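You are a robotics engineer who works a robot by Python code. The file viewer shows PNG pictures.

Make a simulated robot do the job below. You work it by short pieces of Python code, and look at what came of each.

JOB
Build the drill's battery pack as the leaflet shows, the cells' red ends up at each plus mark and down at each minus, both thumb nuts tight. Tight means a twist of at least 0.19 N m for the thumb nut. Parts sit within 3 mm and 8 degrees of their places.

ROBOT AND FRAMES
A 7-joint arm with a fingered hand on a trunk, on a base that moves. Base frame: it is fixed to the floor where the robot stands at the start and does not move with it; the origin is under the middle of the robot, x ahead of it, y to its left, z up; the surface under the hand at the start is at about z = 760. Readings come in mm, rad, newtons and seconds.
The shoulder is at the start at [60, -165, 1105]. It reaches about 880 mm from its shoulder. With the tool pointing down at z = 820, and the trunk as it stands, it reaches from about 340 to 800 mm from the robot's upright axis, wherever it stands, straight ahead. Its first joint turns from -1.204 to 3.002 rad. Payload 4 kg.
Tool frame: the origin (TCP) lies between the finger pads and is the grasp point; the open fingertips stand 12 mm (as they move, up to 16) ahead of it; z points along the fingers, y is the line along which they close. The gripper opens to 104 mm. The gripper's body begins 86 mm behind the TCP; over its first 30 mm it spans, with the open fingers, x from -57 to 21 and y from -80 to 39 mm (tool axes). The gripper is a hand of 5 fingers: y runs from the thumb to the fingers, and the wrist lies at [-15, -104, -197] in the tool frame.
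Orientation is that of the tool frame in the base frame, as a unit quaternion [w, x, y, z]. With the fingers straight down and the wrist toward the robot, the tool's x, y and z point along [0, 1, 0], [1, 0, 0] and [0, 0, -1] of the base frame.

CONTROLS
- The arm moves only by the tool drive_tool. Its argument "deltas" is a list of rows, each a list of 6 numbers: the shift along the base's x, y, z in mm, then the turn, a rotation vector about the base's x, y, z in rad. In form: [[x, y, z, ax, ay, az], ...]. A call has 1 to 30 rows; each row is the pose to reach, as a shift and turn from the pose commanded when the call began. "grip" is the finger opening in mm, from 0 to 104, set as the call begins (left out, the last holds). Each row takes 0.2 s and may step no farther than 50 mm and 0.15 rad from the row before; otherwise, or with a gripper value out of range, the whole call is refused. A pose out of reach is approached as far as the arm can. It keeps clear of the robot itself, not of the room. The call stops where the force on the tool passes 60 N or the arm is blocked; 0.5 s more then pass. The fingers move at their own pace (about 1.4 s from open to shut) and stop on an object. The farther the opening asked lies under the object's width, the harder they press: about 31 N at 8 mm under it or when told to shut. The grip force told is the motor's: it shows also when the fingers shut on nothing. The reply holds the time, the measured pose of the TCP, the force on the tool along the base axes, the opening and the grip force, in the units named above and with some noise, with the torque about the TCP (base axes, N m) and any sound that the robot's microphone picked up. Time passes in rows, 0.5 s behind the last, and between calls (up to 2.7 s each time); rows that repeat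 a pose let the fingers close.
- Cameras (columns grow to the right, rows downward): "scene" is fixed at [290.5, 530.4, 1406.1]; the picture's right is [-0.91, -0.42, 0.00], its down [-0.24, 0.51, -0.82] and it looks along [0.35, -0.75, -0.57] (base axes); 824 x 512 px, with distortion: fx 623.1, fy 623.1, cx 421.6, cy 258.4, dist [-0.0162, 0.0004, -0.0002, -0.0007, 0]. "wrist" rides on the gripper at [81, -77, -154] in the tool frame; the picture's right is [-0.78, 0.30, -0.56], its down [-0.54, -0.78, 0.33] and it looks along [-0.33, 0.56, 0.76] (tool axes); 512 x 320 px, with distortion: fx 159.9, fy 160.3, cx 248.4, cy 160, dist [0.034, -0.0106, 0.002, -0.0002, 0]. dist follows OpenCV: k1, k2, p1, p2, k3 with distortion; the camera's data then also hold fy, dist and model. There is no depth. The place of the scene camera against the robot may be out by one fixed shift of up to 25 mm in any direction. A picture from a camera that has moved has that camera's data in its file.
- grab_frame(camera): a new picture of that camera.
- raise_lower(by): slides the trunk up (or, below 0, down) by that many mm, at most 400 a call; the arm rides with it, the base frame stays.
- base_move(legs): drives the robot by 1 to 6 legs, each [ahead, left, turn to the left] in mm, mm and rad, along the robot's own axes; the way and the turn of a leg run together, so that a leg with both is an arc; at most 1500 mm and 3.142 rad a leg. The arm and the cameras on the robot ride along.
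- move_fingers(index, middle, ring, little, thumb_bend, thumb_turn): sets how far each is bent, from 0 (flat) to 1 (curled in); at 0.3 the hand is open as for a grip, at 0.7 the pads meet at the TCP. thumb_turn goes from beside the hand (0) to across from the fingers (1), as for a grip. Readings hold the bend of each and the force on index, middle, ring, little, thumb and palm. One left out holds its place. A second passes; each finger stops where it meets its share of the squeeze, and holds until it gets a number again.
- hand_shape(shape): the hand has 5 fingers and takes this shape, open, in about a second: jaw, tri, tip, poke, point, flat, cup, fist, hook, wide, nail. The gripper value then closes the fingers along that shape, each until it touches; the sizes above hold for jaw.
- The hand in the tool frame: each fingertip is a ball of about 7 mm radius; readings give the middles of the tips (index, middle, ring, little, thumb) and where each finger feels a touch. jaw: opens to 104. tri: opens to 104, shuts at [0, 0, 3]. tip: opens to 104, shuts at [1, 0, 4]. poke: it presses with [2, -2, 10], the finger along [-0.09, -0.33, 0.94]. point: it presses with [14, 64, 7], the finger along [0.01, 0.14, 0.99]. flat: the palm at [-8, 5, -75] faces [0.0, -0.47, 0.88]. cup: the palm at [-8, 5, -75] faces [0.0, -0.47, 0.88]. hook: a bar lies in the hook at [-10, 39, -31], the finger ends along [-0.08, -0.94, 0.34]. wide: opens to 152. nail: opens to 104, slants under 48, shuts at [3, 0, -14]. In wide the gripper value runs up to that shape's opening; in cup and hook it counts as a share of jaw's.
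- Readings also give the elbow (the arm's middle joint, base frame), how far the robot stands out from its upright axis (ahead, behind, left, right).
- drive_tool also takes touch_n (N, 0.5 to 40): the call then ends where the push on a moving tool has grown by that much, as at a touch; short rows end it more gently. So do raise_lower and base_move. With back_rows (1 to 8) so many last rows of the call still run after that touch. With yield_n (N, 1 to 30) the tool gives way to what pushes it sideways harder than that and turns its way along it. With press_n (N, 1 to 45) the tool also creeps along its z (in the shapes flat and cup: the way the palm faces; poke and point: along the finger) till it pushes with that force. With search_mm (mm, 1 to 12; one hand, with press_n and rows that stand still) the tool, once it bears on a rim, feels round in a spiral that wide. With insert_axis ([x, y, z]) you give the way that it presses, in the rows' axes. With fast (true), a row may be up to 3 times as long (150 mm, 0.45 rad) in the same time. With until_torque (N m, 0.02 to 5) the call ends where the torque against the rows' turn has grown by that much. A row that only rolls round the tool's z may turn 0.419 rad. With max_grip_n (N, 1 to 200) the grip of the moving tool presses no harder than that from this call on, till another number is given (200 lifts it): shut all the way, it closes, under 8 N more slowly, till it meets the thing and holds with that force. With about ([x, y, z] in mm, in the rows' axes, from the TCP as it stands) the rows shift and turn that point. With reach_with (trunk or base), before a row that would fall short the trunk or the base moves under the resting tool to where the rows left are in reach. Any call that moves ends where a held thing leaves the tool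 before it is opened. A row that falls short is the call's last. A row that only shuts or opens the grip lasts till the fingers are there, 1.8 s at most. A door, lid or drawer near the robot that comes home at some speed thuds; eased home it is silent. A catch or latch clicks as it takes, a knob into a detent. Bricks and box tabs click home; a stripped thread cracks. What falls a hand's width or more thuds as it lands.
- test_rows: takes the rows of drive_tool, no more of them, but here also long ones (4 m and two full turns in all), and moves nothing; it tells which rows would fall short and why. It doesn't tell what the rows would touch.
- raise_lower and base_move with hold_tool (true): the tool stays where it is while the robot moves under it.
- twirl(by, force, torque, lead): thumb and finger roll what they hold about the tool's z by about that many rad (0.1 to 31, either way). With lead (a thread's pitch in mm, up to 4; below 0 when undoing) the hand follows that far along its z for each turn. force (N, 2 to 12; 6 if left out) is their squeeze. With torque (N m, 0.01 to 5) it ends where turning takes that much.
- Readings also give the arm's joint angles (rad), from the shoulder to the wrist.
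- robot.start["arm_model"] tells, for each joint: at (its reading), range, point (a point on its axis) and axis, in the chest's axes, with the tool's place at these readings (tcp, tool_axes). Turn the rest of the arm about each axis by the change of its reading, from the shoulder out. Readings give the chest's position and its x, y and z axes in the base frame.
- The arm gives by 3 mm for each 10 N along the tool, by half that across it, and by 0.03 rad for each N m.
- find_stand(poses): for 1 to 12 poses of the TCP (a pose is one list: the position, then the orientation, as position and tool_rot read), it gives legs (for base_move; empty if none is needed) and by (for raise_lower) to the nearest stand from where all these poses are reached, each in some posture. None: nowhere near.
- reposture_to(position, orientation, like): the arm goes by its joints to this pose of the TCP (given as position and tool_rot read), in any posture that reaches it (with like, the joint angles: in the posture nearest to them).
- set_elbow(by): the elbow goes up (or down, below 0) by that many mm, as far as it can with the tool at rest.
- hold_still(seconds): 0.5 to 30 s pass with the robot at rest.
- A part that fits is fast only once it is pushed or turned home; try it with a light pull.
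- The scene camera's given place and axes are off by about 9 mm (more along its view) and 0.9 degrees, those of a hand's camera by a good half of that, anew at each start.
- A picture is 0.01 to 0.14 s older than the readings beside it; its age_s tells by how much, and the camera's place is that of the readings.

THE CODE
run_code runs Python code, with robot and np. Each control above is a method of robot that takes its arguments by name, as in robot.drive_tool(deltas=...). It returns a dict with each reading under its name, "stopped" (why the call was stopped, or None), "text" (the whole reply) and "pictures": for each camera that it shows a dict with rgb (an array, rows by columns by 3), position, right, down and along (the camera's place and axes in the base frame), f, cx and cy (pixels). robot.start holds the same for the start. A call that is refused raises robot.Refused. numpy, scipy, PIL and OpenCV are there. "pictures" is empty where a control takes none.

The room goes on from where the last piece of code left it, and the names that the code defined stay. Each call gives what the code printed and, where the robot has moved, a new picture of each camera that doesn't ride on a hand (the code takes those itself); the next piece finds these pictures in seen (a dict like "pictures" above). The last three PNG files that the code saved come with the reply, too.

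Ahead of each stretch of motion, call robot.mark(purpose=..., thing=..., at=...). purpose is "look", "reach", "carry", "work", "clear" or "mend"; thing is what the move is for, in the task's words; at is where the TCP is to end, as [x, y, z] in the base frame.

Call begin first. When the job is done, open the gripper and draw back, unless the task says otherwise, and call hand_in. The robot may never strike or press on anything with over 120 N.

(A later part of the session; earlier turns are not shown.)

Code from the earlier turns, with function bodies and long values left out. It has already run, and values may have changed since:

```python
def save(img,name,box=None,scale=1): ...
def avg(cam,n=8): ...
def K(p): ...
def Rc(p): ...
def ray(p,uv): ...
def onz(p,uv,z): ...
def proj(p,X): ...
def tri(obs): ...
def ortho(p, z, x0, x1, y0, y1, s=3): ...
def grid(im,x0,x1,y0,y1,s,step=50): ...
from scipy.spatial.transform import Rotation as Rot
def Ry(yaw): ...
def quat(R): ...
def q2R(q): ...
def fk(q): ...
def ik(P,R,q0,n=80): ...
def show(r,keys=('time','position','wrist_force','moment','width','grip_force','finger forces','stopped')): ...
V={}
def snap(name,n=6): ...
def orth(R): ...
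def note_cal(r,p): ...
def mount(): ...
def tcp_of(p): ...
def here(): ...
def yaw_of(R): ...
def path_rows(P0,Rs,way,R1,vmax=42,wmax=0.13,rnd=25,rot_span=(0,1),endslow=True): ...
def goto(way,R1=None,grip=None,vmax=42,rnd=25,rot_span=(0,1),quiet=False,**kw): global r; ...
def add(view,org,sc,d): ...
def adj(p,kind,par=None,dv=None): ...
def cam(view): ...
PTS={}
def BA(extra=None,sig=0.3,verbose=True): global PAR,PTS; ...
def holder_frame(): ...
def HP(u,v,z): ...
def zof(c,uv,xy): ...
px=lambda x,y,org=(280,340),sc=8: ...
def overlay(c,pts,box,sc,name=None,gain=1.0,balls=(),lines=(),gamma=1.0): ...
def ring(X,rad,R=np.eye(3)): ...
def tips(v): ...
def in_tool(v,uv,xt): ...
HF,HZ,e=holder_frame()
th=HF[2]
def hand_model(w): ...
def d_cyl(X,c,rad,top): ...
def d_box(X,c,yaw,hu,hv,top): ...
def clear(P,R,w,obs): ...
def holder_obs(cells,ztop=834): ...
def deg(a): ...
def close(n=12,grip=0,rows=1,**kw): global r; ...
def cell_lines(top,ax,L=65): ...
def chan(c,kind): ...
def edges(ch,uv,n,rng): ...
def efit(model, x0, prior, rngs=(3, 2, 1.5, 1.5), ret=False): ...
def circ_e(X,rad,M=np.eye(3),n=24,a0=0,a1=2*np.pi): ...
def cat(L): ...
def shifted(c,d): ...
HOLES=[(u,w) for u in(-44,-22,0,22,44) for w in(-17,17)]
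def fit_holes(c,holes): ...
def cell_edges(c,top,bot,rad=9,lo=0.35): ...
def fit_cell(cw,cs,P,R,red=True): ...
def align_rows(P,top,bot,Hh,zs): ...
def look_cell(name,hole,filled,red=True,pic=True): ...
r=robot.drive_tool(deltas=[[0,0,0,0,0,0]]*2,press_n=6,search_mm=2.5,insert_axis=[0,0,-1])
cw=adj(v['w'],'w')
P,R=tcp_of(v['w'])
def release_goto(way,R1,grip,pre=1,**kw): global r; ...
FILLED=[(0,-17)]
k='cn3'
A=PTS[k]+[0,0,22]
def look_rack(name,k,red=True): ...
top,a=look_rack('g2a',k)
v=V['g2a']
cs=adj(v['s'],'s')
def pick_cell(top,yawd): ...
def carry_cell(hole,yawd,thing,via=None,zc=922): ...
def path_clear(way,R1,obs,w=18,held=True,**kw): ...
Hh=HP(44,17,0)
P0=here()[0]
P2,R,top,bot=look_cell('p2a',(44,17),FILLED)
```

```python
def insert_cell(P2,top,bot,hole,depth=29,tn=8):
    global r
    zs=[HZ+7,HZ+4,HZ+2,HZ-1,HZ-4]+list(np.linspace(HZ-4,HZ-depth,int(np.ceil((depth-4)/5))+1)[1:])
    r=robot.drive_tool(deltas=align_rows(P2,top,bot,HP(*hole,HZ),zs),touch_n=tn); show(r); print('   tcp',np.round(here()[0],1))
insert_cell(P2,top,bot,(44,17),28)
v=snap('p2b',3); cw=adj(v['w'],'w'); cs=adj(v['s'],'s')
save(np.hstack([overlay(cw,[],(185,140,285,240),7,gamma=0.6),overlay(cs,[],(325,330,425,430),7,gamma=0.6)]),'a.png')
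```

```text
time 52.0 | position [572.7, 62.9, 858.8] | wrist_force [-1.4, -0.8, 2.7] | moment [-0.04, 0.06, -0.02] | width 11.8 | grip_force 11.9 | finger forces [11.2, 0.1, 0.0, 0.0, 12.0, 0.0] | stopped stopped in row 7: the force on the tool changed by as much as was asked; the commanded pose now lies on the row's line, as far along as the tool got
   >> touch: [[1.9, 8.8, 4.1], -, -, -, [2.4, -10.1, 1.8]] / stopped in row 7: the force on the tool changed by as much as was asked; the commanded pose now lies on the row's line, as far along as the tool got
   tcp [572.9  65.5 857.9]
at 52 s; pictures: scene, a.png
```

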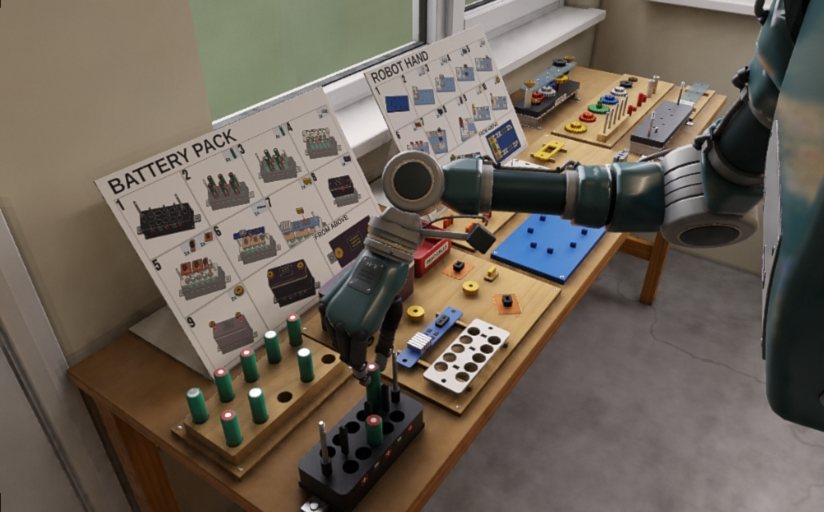

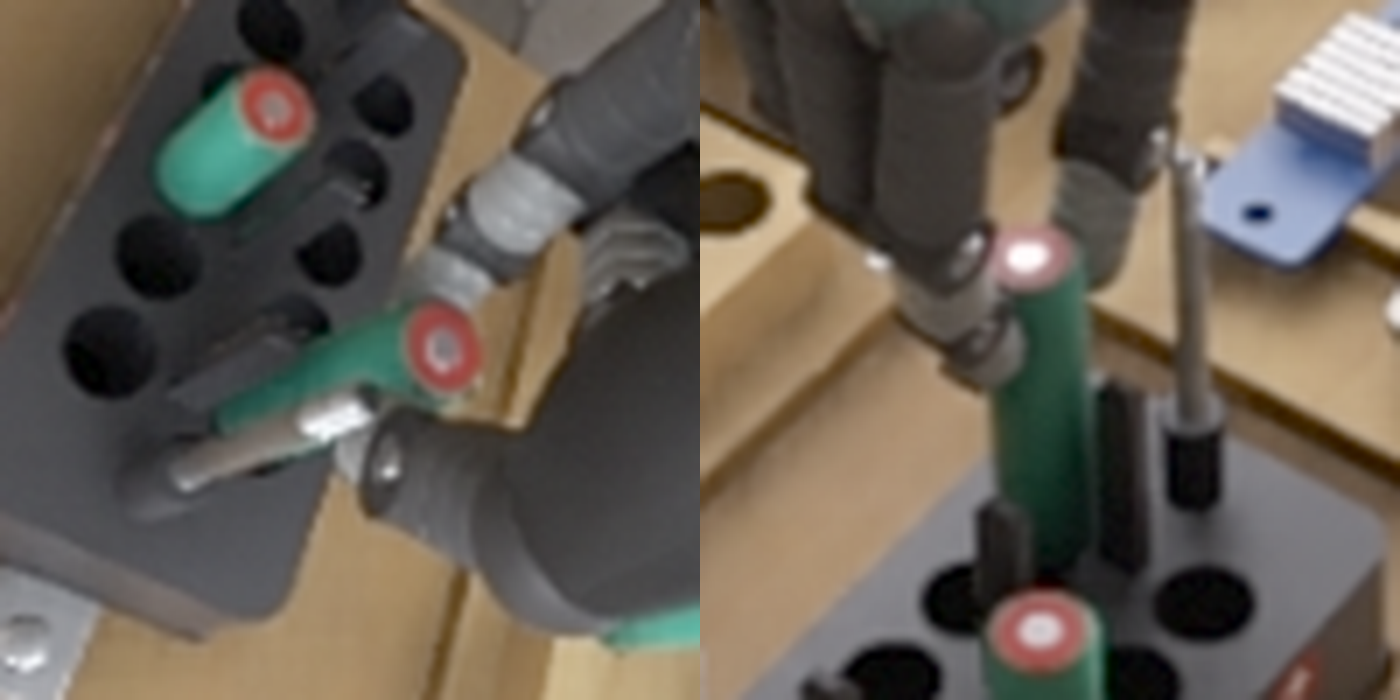

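```python
P2,R,top,bot=look_cell('p2c',(44,17),FILLED); print(P2)
```

```text
wrist holes [-0.1   1.21  9.22] (156, 192, 0.13)
cell [ 1.53  0.57  1.73 -4.91 -6.26  8.6   7.16] (84, 120, 0.22) bot-hole [-0.38 -1.    0.24] top-hole [ 0.65  1.09 65.2 ]
[573.02712545  64.30369927 857.85196498]
at 52 s; pictures: a.png
```

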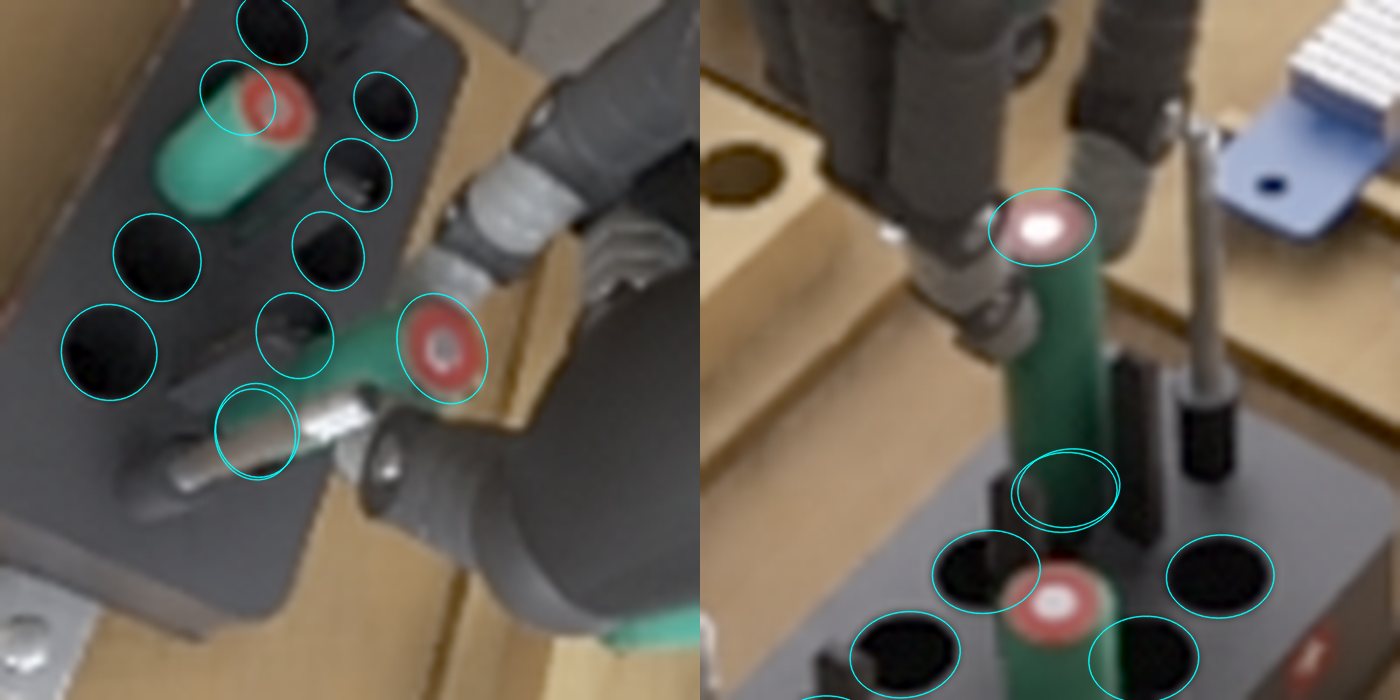

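```python
r=robot.drive_tool(deltas=[[0,0,0,0,0,0]],press_n=6,search_mm=2.5,insert_axis=[0,0,-1],max_grip_n=20); show(r)
v=snap('p2d',3); cw=adj(v['w'],'w'); cs=adj(v['s'],'s'); print(here()[0])
save(np.hstack([overlay(cw,[],(185,140,285,240),7,gamma=0.6),overlay(cs,[],(325,330,425,430),7,gamma=0.6,lines=[ring(HP(44,17,834),9)])]),'a.png')
```

```text
time 61.7 | position [574.1, 62.6, 830.1] | wrist_force [-2.4, 0.2, 2.5] | moment [0.0, -0.02, -0.03] | width 9.7 | grip_force 19.8 | finger forces [19.2, 0.0, 0.0, 0.0, 19.9, 0.0] | stopped stopped in row 1: it sank and bears again, or is held from two sides; the commanded pose is now the measured one
   >> mean force: [-0.23, -0.96, 2.35] / touch: [[0.7, 7.7, 3.6], -, -, -, [1.4, -10.0, 3.6]] / the tool went since the first touch: [1.3, -0.2, -29.4] / stopped in row 1: it sank and bears again, or is held from two sides; the commanded pose is now the measured one
[573.54596329  64.52019877 829.31474648]
at 62 s; pictures: scene, a.png
```

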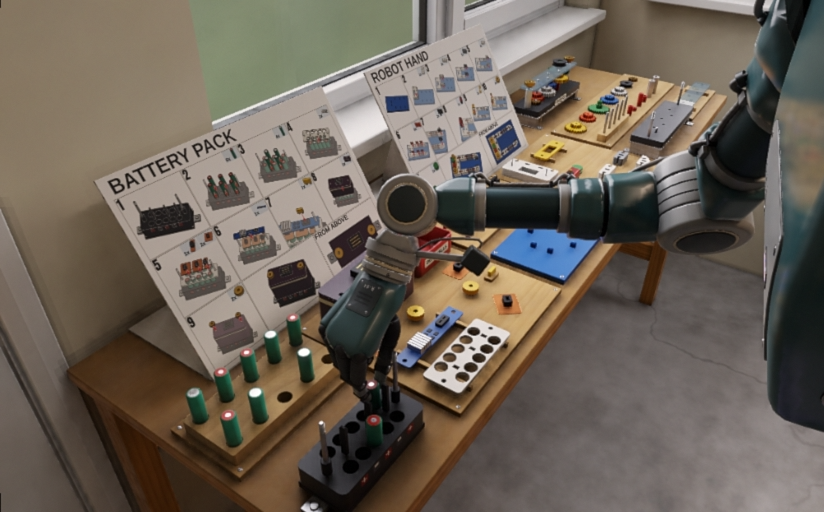

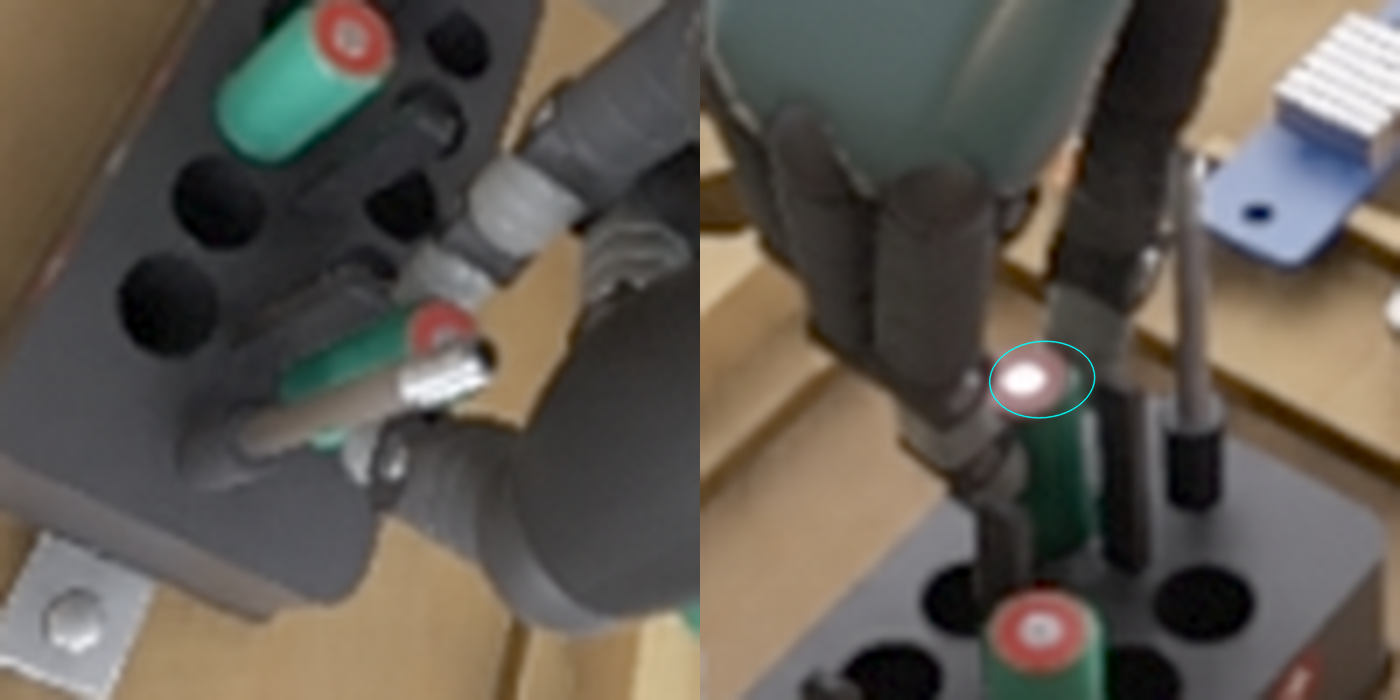

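```python
def deg(a,tilt=-0.04): return Ry(th+np.radians(a))@Rot.from_rotvec([tilt,0,0]).as_matrix()
def fit_cam(c,holes,cells=()):
    ch=chan(c,'dark'); E=cat([circ_e(HP(u,w,HZ),9.22) for u,w in holes]) if holes else None; rd=chan(c,'red')
    def m(x):
        return [(shifted(c,x),ch,*E,4)]
    return efit(m,np.zeros(3),np.array([2,2,1.5]))
def look_cell(name,hole,filled,red=True,pic=True):
    v=snap(name,4); cw=adj(v['w'],'w'); cs=adj(v['s'],'s'); P,R=tcp_of(v['w'])
    free=[h for h in HOLES if h not in list(filled)+[hole]]
    if len(free)>=3: dw,i=fit_cam(cw,free)
    else: dw,i=np.zeros(3),None
    print('wrist cam',np.round(dw,2),i)
    cw2=shifted(cw,dw); P2=P+dw
    top,bot,x,i=fit_cell(cw2,cs,P2,R,red); Hh=HP(*hole,HZ); print('cell',np.round(x,2),i,'bot-hole',np.round(bot-Hh,2),'top-hole',np.round(top-Hh,2))
    if pic:
        Ls=cell_lines(top,bot-top)+[ring(HP(u,w,HZ),9.3) for u,w in free+[hole]]; q=proj(cs,(top+bot)/2)[0].astype(int)
        save(np.hstack([overlay(cw2,[],(185,140,285,240),7,lines=Ls,gamma=0.6),overlay(cs,[],(q[0]-50,q[1]-50,q[0]+50,q[1]+50),7,lines=Ls,gamma=0.6)]),'a.png')
    return P2,R,top,bot
def to_rack(k,thing,yawd=42,zc=905,grip=23):
    P0=here()[0]; A=PTS[k]+[0,0,20]
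    robot.mark(purpose='clear',thing=thing,at=[P0[0],P0[1],float(zc)])
    robot.mark(purpose='reach',thing=thing,at=(PTS[k]-[0,0,4]).tolist())
    release_goto([[P0[0],P0[1],zc],[A[0],A[1],zc-12],A],deg(yawd),grip,rot_span=(0.3,0.95),rnd=20)
def pick_cell(top,yawd):
    R=deg(yawd); G=top-[0,0,3.5]-R@[0.3,0.8,0]
    goto([G+[0,0,12],G],R,grip=29,vmax=12,rnd=5)
    close(18)
def carry_cell(hole,yawd,thing,via=None,zc=922):
    Hh=HP(*hole,0)-deg(yawd)@[0.3,0.9,0]; P0=here()[0]
    robot.mark(purpose='carry',thing=thing,at=[Hh[0],Hh[1],832.])
    goto([[P0[0],P0[1],zc]]+(via or [])+[[Hh[0],Hh[1],zc],[Hh[0],Hh[1],868]],deg(yawd),rnd=24,rot_span=(0.1,0.65))
FILLED.append((44,17))
to_rack('cf5','cell (red end up)')
top,a=look_rack('g3a','cf5')
cs=adj(V['g3a']['s'],'s')
save(np.hstack([a,overlay(cs,[],(325,370,425,470),7,lines=[ring(HP(*h,834),9) for h in FILLED],gamma=0.7)]),'b.png')
```

```text
time 65.8 | position [730.9, -0.1, 852.8] | wrist_force [0.4, -0.3, 0.3] | moment [0.0, 0.04, 0.03] | width 23.7 | grip_force 0.0 | finger forces [0.1, 0.0, 0.0, 0.0, 0.0, 0.0] | stopped None
   tcp [730.    3.1 853.1] err [-0.8  1.8 -0.6] rot err [ 0.0021 -0.0021  0.0006] rows 14
rack cell seen off by [0.56 0.73 7.04] (50, 52, 0.16)
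at 66 s; pictures: scene, b.png
```

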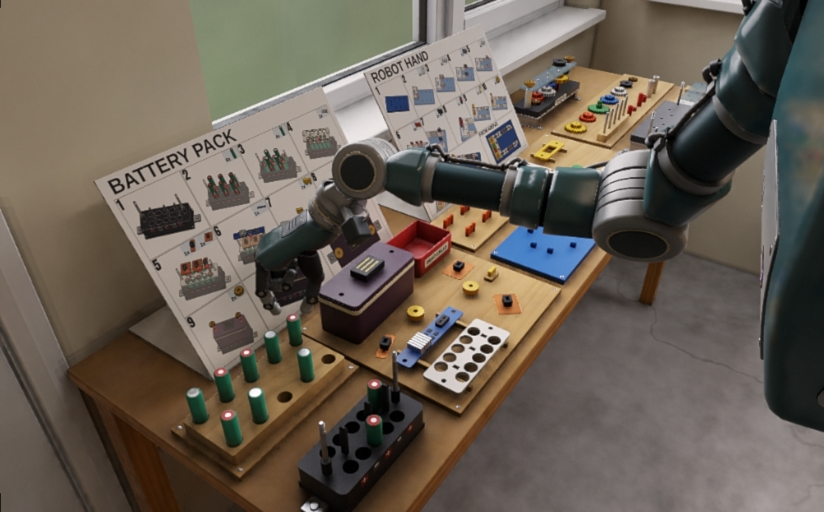

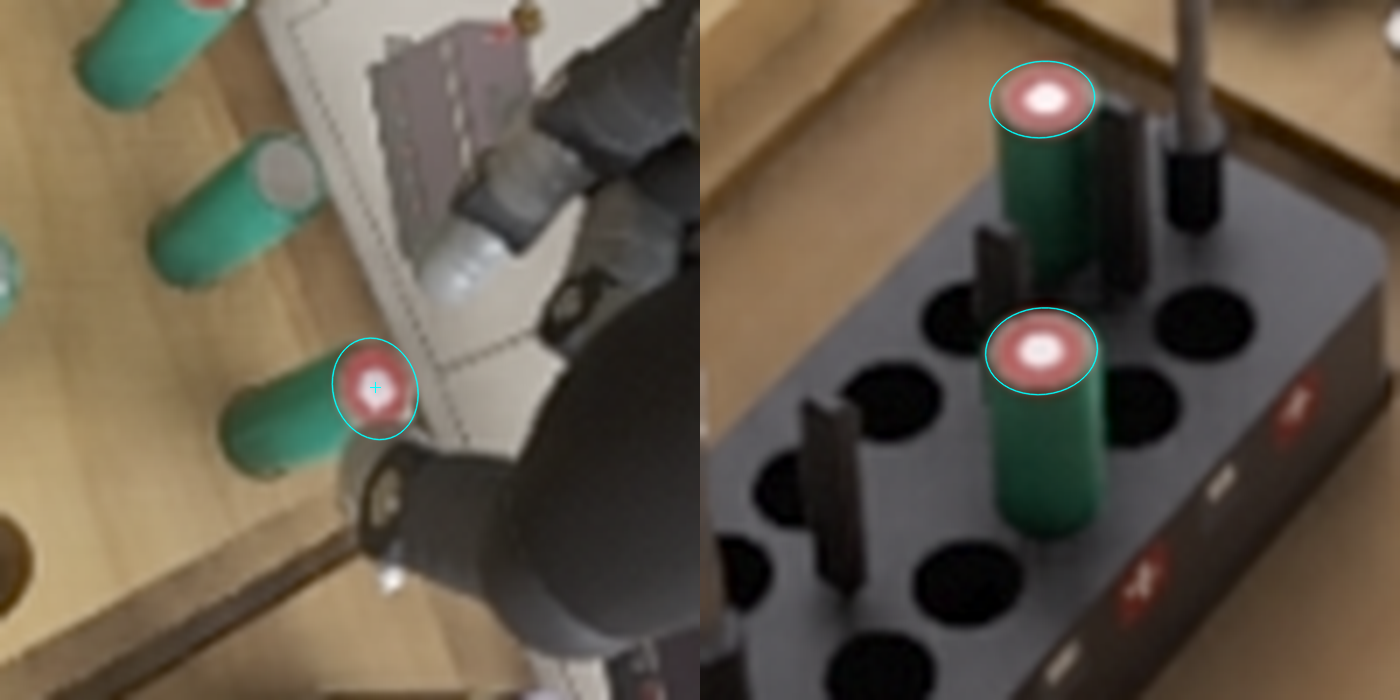

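```python
pick_cell(top,42)
Hh=HP(44,-17,0); P0=here()[0]; via=[HP(25,25,925)]
pc=path_clear([[P0[0],P0[1],922]]+via+[[Hh[0],Hh[1],922],[Hh[0],Hh[1],868]],deg(90),holder_obs(FILLED),rnd=24,rot_span=(0.1,0.65)); print(np.array(pc))
if min(pc)>2.5:
    carry_cell((44,-17),90,'cell (red end up)',via)
    P2,R,top,bot=look_cell('p3a',(44,-17),FILLED)
```

```text
time 66.7 | position [731.9, -1.8, 830.2] | wrist_force [-0.6, 1.3, 0.5] | moment [0.03, 0.01, -0.01] | width 28.6 | grip_force 0.0 | finger forces [0.1, 0.0, 0.1, 0.1, 0.0, 0.0] | stopped None
   tcp [730.2   0.2 830.8] err [-0.6 -1.1  0.6] rot err [ 0.0023 -0.003   0.0009] rows 2
time 67.8 | position [731.7, -1.9, 830.2] | wrist_force [0.0, -0.2, 0.8] | moment [-0.01, 0.0, -0.01] | width 13.3 | grip_force 17.8 | finger forces [14.5, 0.1, 0.1, 0.0, 14.6, 0.1] | stopped None
   >> mean force: [0.18, -0.29, 0.1] / touch: [[0.2, 8.1, 3.8], -, -, -, [0.0, -9.6, 2.8]]
   tips [0.8, 12.0, 4.5] [0.2, -15.0, 2.5]
[99.  99.  99.  99.  99.  99.  97.8 72.1 48.4 30.4 22.1 12.6  4.   1.8  3.   3. ]
at 68 s; pictures: scene
```

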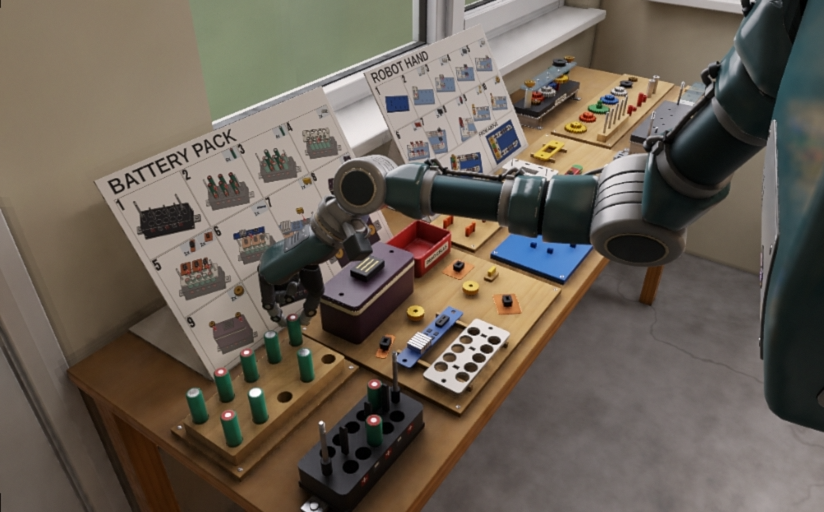

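```python
def carry_cell(hole,yawd,thing,via=None,zc=932):
    Hh=HP(hole[0],hole[1]+np.sign(hole[1])*0.7,0)-deg(yawd)@[0.3,0.9,0]; P0=here()[0]
    way=[[P0[0],P0[1],zc]]+(via or [])+[[Hh[0],Hh[1],zc],[Hh[0],Hh[1],868]]
    pc=path_clear(way,deg(yawd),holder_obs(FILLED),rnd=22,rot_span=(0.1,0.65)); print('clear',np.array(pc))
    assert min(pc)>2.5
    robot.mark(purpose='carry',thing=thing,at=[Hh[0],Hh[1],832.])
    goto(way,deg(yawd),rnd=22,rot_span=(0.1,0.65))
carry_cell((44,-17),90,'cell (red end up)',[HP(25,25,932)])
P2,R,top,bot=look_cell('p3a',(44,-17),FILLED)
```

```text
clear [99.  99.  99.  99.  99.  99.  99.  75.5 51.6 34.9 26.1 15.7  7.8  3.3  3.4  3.4]
time 71.5 | position [538.9, 64.7, 868.0] | wrist_force [0.3, 0.1, -0.3] | moment [0.0, -0.02, -0.02] | width 12.1 | grip_force 18.3 | finger forces [16.9, 0.0, 0.0, 0.0, 16.9, 0.0] | stopped None
   >> touch: [[0.1, 7.8, 3.4], -, -, -, [0.1, -10.2, 2.9]]
   tcp [537.3  67.8 867.8] err [ 0.4 -0.6 -0.2] rot err [-0.0083 -0.0011 -0.0005] rows 16
wrist cam [ 0.51 -1.2  -0.81] (118, 168, 0.27)
cell [ 0.72  0.94 -0.15 -2.29 -3.98  8.25  7.13] (105, 120, 0.29) bot-hole [ 0.61 -2.97  7.11] top-hole [-0.21 -1.68 72.09]
at 71 s; pictures: scene, a.png
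```

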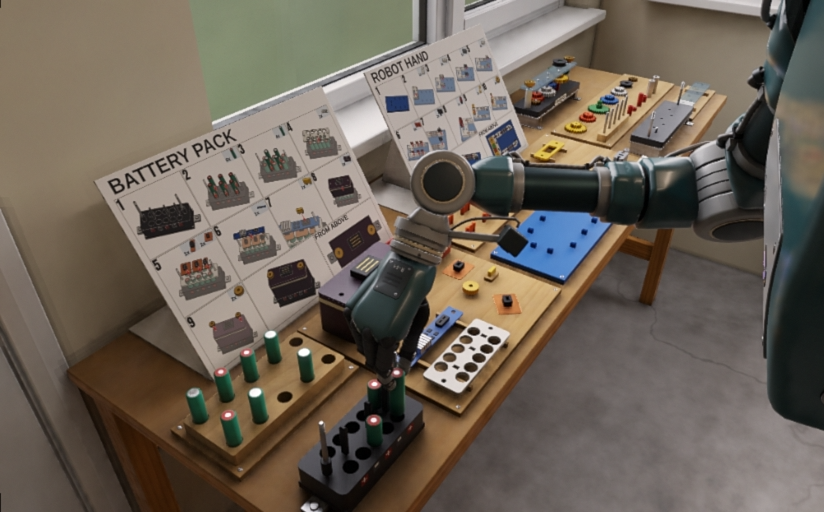

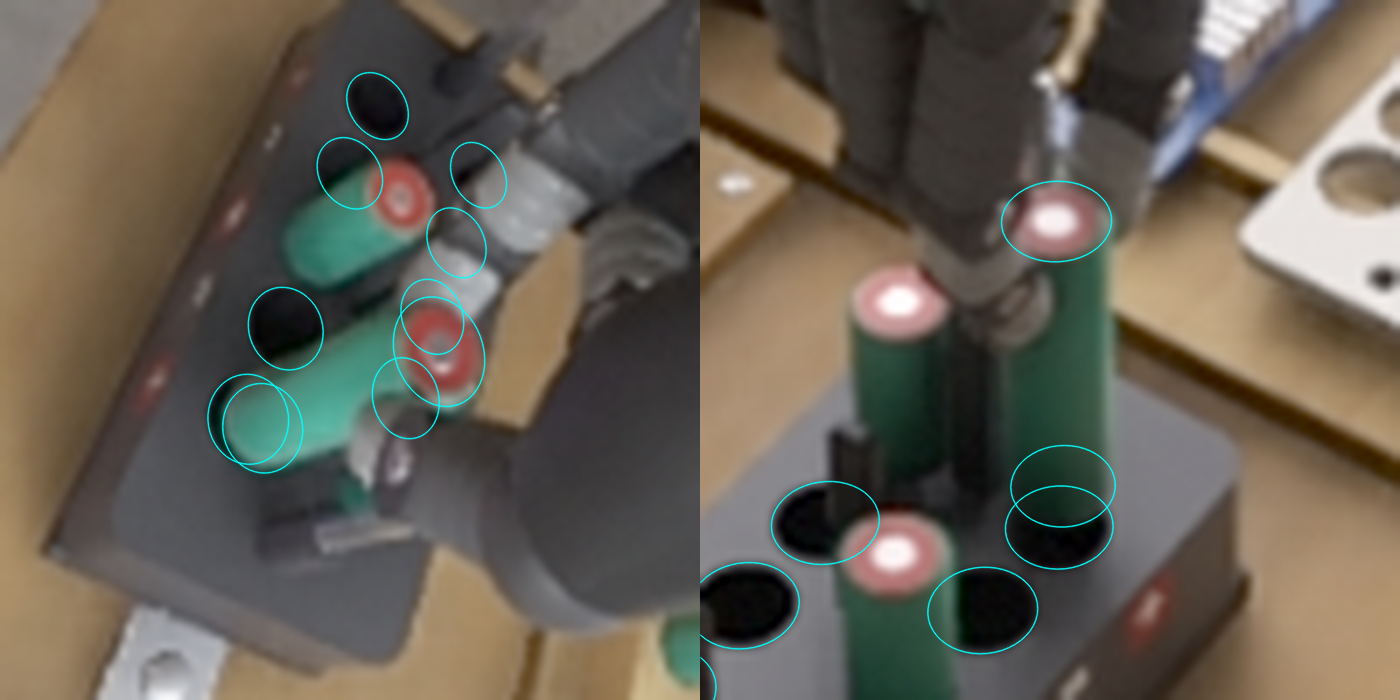

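```python
def seg_spheres(a,b,rad,n=14): return np.linspace(a,b,n),np.full(n,rad)
def occluders(P,R,filled,held=True,w=18):
    H,Rr=hand_model(w); L=[(P+H@R.T,Rr+1.5)]
    if held: L.append(seg_spheres(P+R@[0,1,-1],P+R@[0,-1.5,56],9.8))
    for h in filled: L.append(seg_spheres(HP(*h,802),HP(*h,829),9.8,8))
    for u in(-64,64): L+= [seg_spheres(HP(u,0,800),HP(u,0,877),4,25),seg_spheres(HP(u,0,800),HP(u,0,816),6.5,5)]
    for u in(-33,11,44):
        for w_ in(-3,3): L.append(seg_spheres(HP(u,w_,800),HP(u,w_,841),3.5,14))
    return cat(L)
def visible(c,X,occ,skip=0):
    C,Rr=occ; o=c['position']; d=X-o; L=np.linalg.norm(d,axis=1); d=d/L[:,None]
    t=(C-o)@d.T; dist2=((C-o)**2).sum(1)[:,None]-t**2
    return ~((dist2<Rr[:,None]**2)&(t<L[None,:]-skip)).any(0)
REDUP=lambda h: h[0] in(-44,0,44)
def fit_cam(c,filled,P,R,held=True,w=18):
    occ=occluders(P,R,filled,held,w); M=[]
    free=[h for h in HOLES if h not in filled]
    if free:
        E=cat([circ_e(HP(u,w_,HZ),9.22,n=36) for u,w_ in free]); m_=visible(c,E[0],occ)
        if m_.sum(): M.append((chan(c,'dark'),*[e[m_] for e in E],3))
    occ2=occluders(P,R,[],held,w)
    E=cat([circ_e(HP(*h,834),7.1,n=20) for h in filled if REDUP(h)]); m_=visible(c,E[0],occ2)
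    if m_.sum(): M.append((chan(c,'red'),*[e[m_] for e in E],8))
    return efit(lambda x:[(shifted(c,x),*m) for m in M],np.zeros(3),np.array([2,2,1.2]))
def chan2(c): I=c['rgb'].astype(float); return I[...,1]-0.55*I[...,0]
def fit_cell(cw,cs,P,R,red=True,filled=()):
    occ=occluders(P,R,filled,False)
    def geo(x):
        top=P+R@np.array([x[0],x[1],x[4]]); ax=R@np.array([x[2]-x[0],x[3]-x[1],65]); return top,top+ax/np.linalg.norm(ax)*65
    x0=np.array([0.3,1,0,-1.7,-3.5,9,7.1 if red else 7.8]); t0,b0=geo(x0)
    chs=[(c,chan2(c),chan(c,'red') if red else -chan(c,'green'),visible(c,cell_edges(c,t0,b0)[0],occ),visible(c,circ_e(t0,7.1,n=20)[0],occ)) for c in (cw,cs) if c is not None]
    def m(x):
        top,bot=geo(x); out=[]
        for c,g,rd,m1,m2 in chs:
            if m1.any(): out.append((c,g,*[e[m1] for e in cell_edges(c,top,bot,x[5])],3))
            if m2.any(): out.append((c,rd,*[e[m2] for e in circ_e(top,x[6],n=20)],5))
        return out
    x,info=efit(m,x0,np.array([1.5,1,5,4,2,0.15,0.3]),(4,3,2,1.5,1.5))
    return geo(x)+(x,info)
def look_cell(name,hole,filled,red=True,pic=True,new=True):
    v=snap(name,4) if new else V[name]; cw=adj(v['w'],'w'); cs=adj(v['s'],'s'); P,R=tcp_of(v['w'])
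    dw,i=fit_cam(cw,filled,P,R); print('wrist cam',np.round(dw,2),i)
    cw2=shifted(cw,dw); P2=P+dw
    top,bot,x,i=fit_cell(cw2,cs,P2,R,red,filled); Hh=HP(*hole,HZ); print('cell',np.round(x,2),i,'bot-hole',np.round(bot-Hh,2),'top-hole',np.round(top-Hh,2))
    if pic:
        Ls=cell_lines(top,bot-top)+[ring(HP(*h,HZ),9.3) if h not in filled else ring(HP(*h,834),7.1) for h in HOLES]; q=proj(cs,(top+bot)/2)[0].astype(int)
        save(np.hstack([overlay(cw2,[],(185,140,285,240),7,lines=Ls,gamma=0.6),overlay(cs,[],(q[0]-50,q[1]-50,q[0]+50,q[1]+50),7,lines=Ls,gamma=0.6)]),'a.png')
    return P2,R,top,bot
for n,h,f in [('p1a',(0,-17),[]),('p1b',(0,-17),[]),('p2a',(44,17),FILLED[:1]),('p2c',(44,17),FILLED[:1])]:
    if f: look_cell(n,h,f,pic=False,new=False)
P2,R,top,bot=look_cell('p3a',(44,-17),FILLED,new=False)
```

```text
wrist cam [ 0.24 -0.84 -0.89] (234, 238, 0.12)
cell [ 0.77  0.66  1.2  -1.15 -5.46  8.93  7.13] (74, 90, 0.14) bot-hole [-0.71 -2.19 12.88] top-hole [-0.03 -0.54 77.85]
wrist cam [ 0.09 -1.15 -0.02] (234, 237, 0.13)
cell [ 1.57  0.47  3.05 -2.09 -6.45  9.26  7.13] (65, 82, 0.12) bot-hole [-1.24  2.05  0.4 ] top-hole [ 0.57  1.05 65.37]
wrist cam [ 0.63 -1.24 -0.99] (112, 122, 0.12)
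cell [ 0.88  0.82 -0.25 -0.85 -4.3   9.29  7.1 ] (96, 109, 0.14) bot-hole [ 1.06 -1.64  7.25] top-hole [-0.27 -1.83 72.23]
at 71 s; pictures: a.png
```

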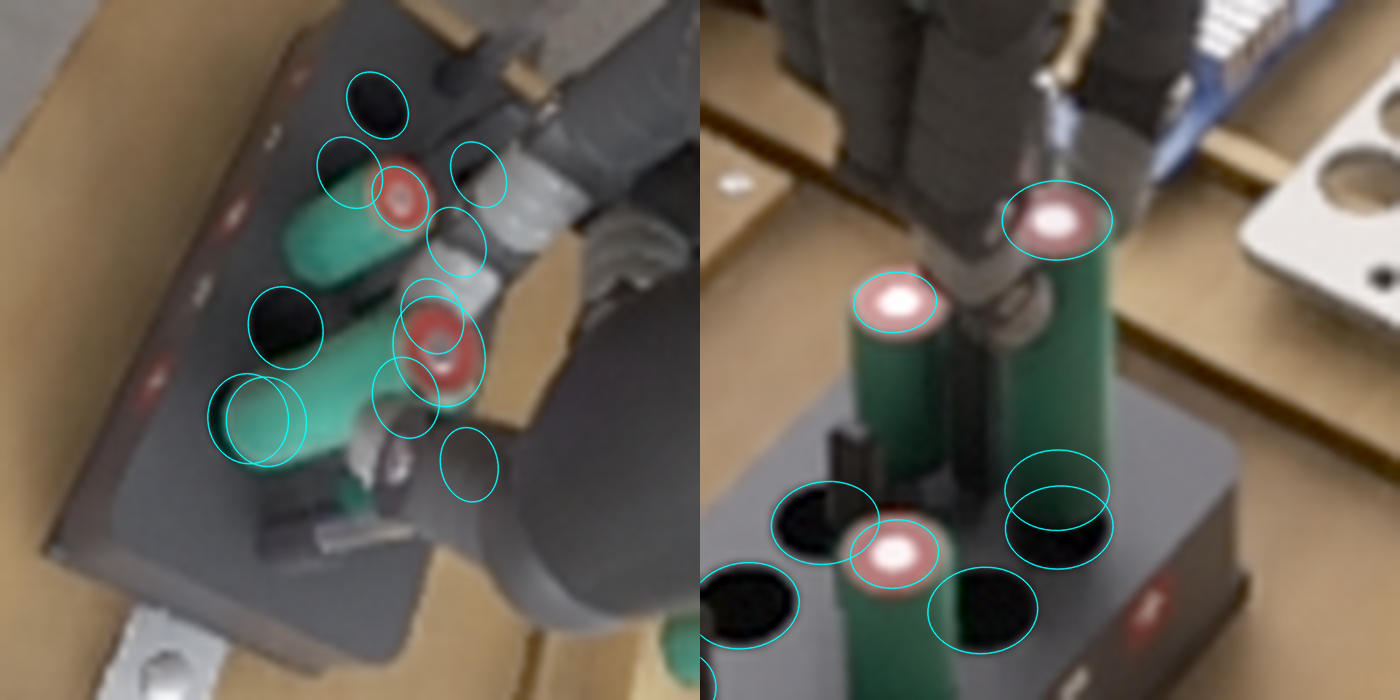

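```python
def insert_cell(P2,top,bot,hole,depth=29,tn=5):
    global r
    h0=bot[2]-HZ
    zs=[HZ+max(h0-2,3),HZ+max(h0-4,2.5),HZ+1,HZ-1.5,HZ-4]+list(np.linspace(HZ-4,HZ-depth,int(np.ceil((depth-4)/5))+1)[1:])
    r=robot.drive_tool(deltas=align_rows(P2,top,bot,HP(*hole,HZ),zs),touch_n=tn); show(r); print('   tcp',np.round(here()[0],1))
insert_cell(P2,top,bot,(44,-17),23)
if r['stopped']: P2,R,top,bot=look_cell('p3b',(44,-17),FILLED)
```

```text
time 73.8 | position [538.1, 67.8, 837.6] | wrist_force [-0.1, 0.5, -1.0] | moment [0.01, -0.01, 0.01] | width 11.4 | grip_force 17.5 | finger forces [17.7, 0.1, 0.0, 0.0, 17.8, 0.1] | stopped None
   >> touch: [[1.0, 8.1, 3.8], -, -, -, [0.0, -9.0, 3.0]]
   tcp [537.1  69.5 837.1]
at 74 s; pictures: scene
```

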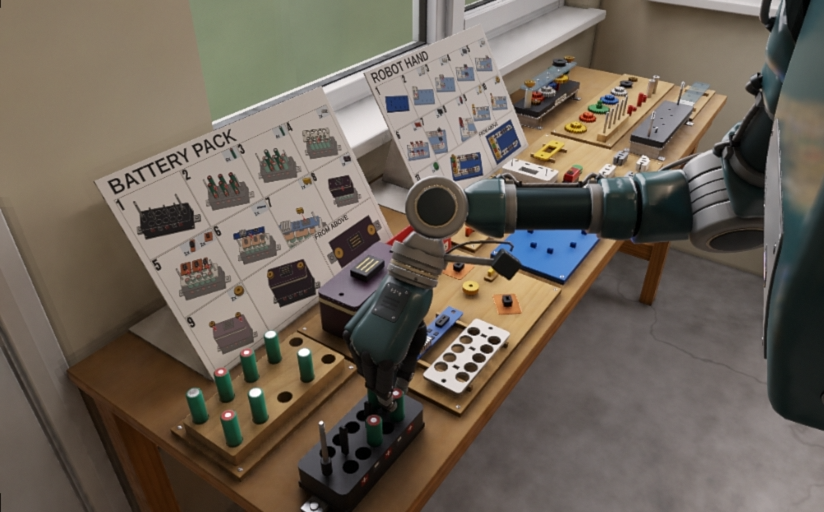

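```python
FILLED.append((44,-17))
to_rack('cn1','cell (red end up)',yawd=22)
top,a=look_rack('g4a','cn1')
cs=adj(V['g4a']['s'],'s')
save(np.hstack([a,overlay(cs,[],(325,370,425,470),7,lines=[ring(HP(*h,834),9) for h in FILLED],gamma=0.7)]),'b.png')
```

```text
time 78.8 | position [701.8, 174.4, 854.3] | wrist_force [-0.2, 0.3, -0.6] | moment [0.0, 0.01, 0.0] | width 25.5 | grip_force 0.0 | finger forces [0.0, 0.0, 0.0, 0.0, 0.0, 0.0] | stopped None
   tcp [701.1 176.5 853.1] err [ 2.4  0.2 -0.6] rot err [0.0008 0.0055 0.0016] rows 20
rack cell seen off by [1.08 0.03 7.11] (51, 52, 0.13)
at 79 s; pictures: scene, b.png
```

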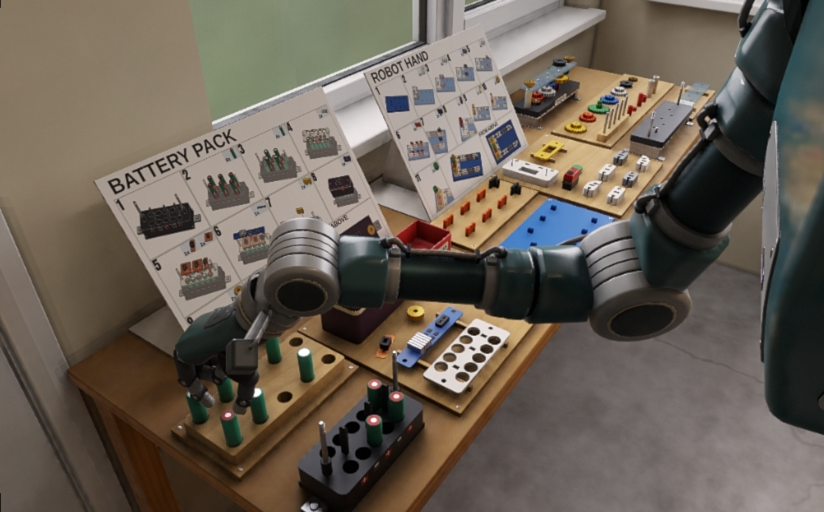

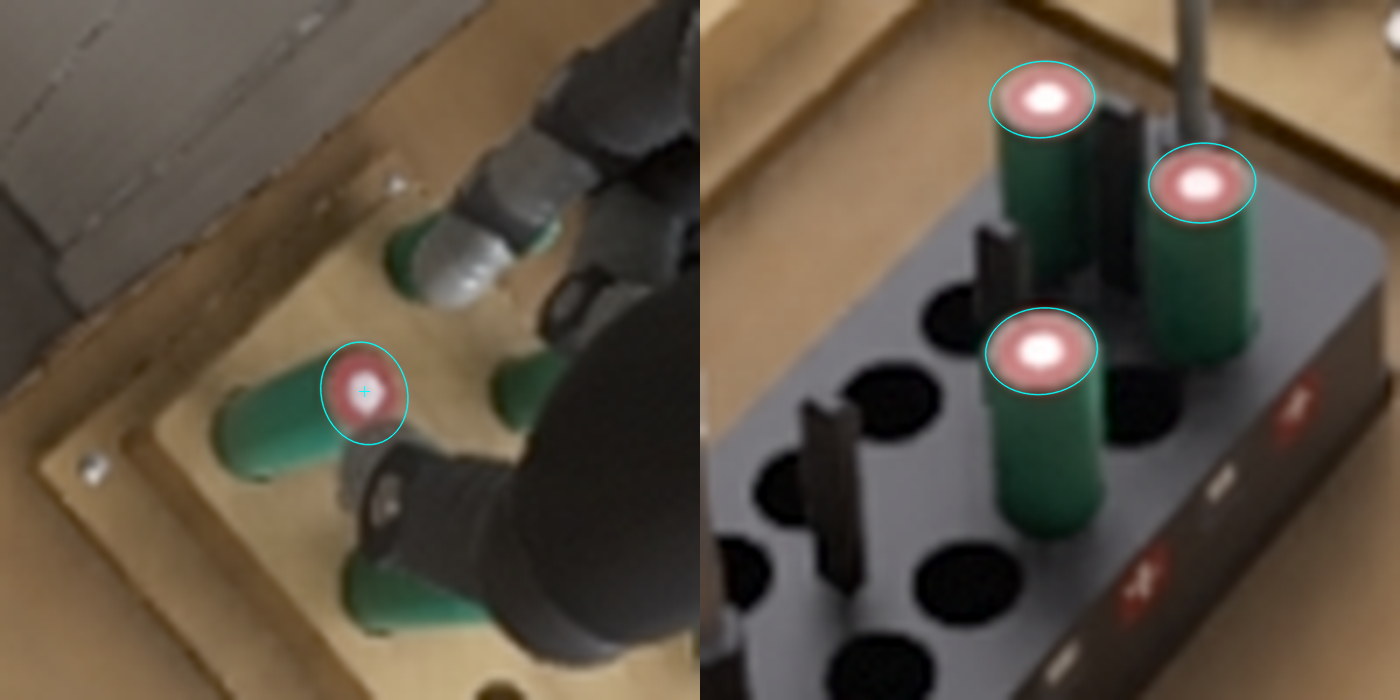

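```python
pick_cell(top,22)
carry_cell((-44,-17),10,'cell (red end up)',[HP(-36,25,932)])
P2,R,top,bot=look_cell('p4a',(-44,-17),FILLED)
```

```text
time 79.8 | position [698.5, 174.0, 830.8] | wrist_force [0.7, 0.6, 0.1] | moment [0.01, 0.02, 0.0] | width 31.0 | grip_force 0.2 | finger forces [0.0, 0.1, 0.1, 0.1, 0.0, 0.0] | stopped None
   tcp [699.5 176.7 830.9] err [0.4 0.9 0.6] rot err [-0.0019 -0.0024 -0.0057] rows 2
time 81.5 | position [698.8, 173.9, 830.9] | wrist_force [-0.5, -0.5, 0.9] | moment [0.0, -0.02, -0.02] | width 13.9 | grip_force 18.5 | finger forces [15.3, 0.0, 0.0, 0.0, 15.0, 0.0] | stopped None
   >> mean force: [-0.04, 0.04, -0.26] / touch: [[4.1, 6.9, 3.1], -, -, -, [-2.0, -10.4, 1.7]]
   tips [5.0, 11.3, 4.1] [-3.2, -13.2, 1.9]
clear [76.  78.4 88.2 94.9 63.1 33.  11.8  7.3  5.3  5.3]
time 84.7 | position [548.2, 153.1, 867.9] | wrist_force [0.8, -0.2, -0.1] | moment [-0.01, -0.02, -0.01] | width 12.5 | grip_force 17.7 | finger forces [15.9, 0.0, 0.0, 0.1, 16.0, 0.0] | stopped None
   >> touch: [[2.1, 8.0, 4.4], -, -, -, [5.4, -9.7, 3.1]]
   tcp [547.5 153.4 867.1] err [-2.6 -2.5 -0.9] rot err [0.0018 0.0065 0.006 ] rows 10
wrist cam [ 0.98 -3.34 -7.44] (70, 86, 0.47)
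cell [ 3.2   1.46  6.36  0.46 -1.66  8.63  7.26] (78, 111, 0.13) bot-hole [-0.73  0.5  -2.46] top-hole [-1.85 -2.8  62.44]
at 85 s; pictures: scene, a.png
```

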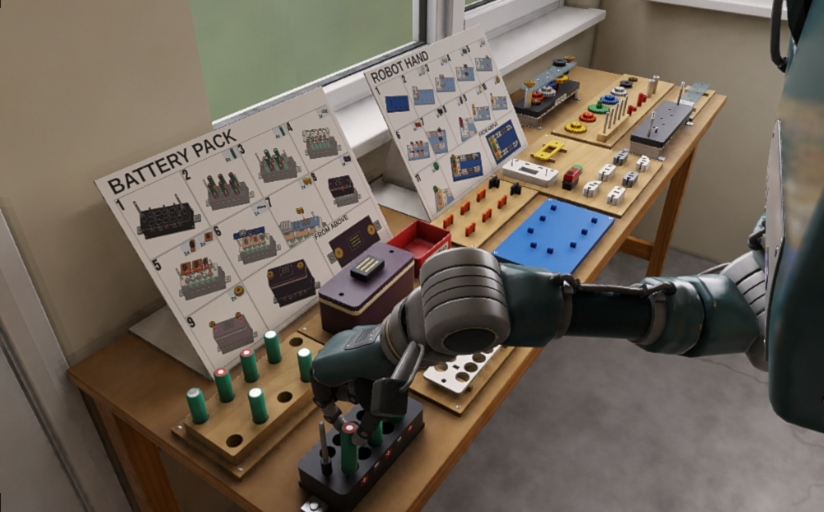

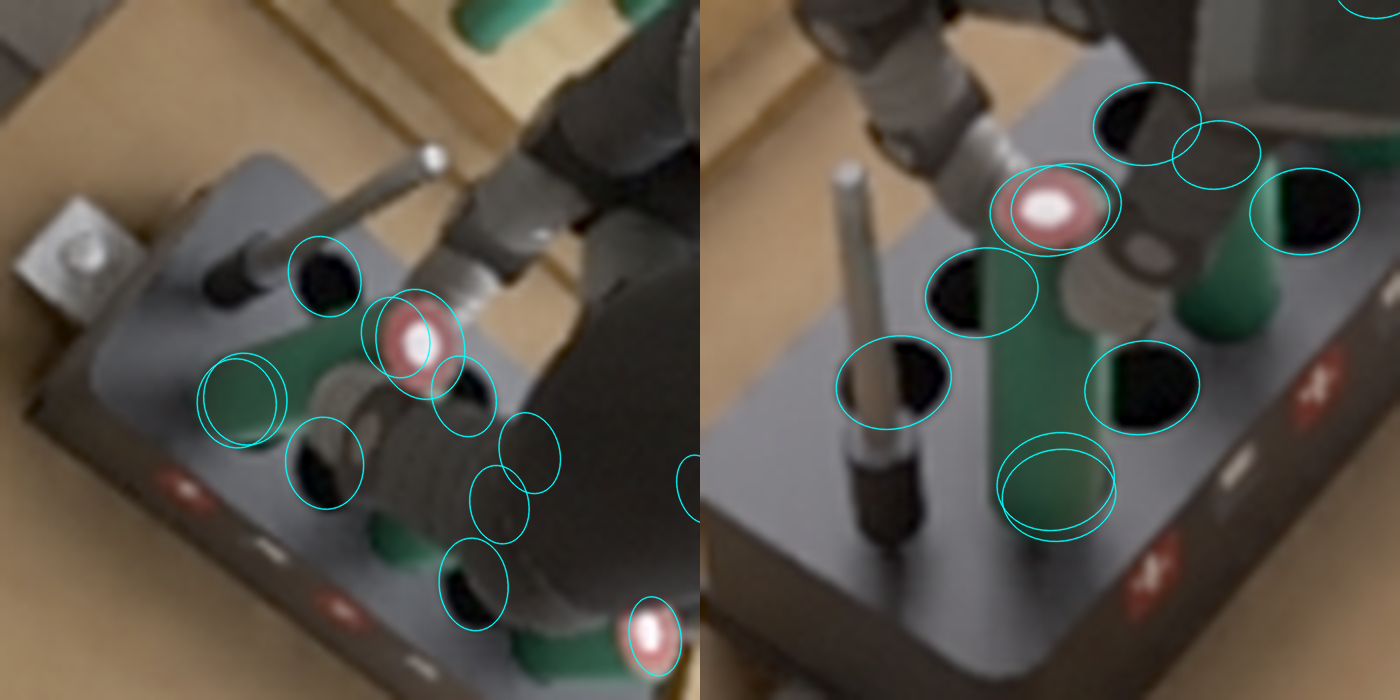

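```python
v=V['p4a']; cw=adj(v['w'],'w'); cs=adj(v['s'],'s'); P,R=tcp_of(v['w']); print(r['fingertips'],r['joint angles'])
Ls=[ring(HP(*h,HZ),9.3) if h not in FILLED else ring(HP(*h,834),7.1) for h in HOLES]+[ring(HP(-64,0,878.5),3),ring(HP(-64,0,HZ),5.5)]
save(np.hstack([overlay(cw,[],(185,140,285,240),7,lines=Ls,gamma=0.6,balls=[(t,7) for t in tips(v)[[0,4]]]),overlay(cs,[],(300,400,400,500),7,lines=Ls,gamma=0.6,balls=[(t,7) for t in tips(v)[[0,4]]])]),'a.png')
save(np.hstack([overlay(cw,[],(185,140,285,240),7,gamma=0.6),overlay(cs,[],(300,400,400,500),7,gamma=0.6)]),'b.png')
```

```text
[[2.0, 12.0, 3.7], [-8.1, -1.9, -59.4], [-26.0, -5.0, -65.4], [-36.9, -5.6, -70.8], [8.2, -13.9, 2.1]] [-0.147, 0.312, -0.532, 2.089, -0.199, -1.236, 0.634]
at 85 s; pictures: a.png, b.png
```

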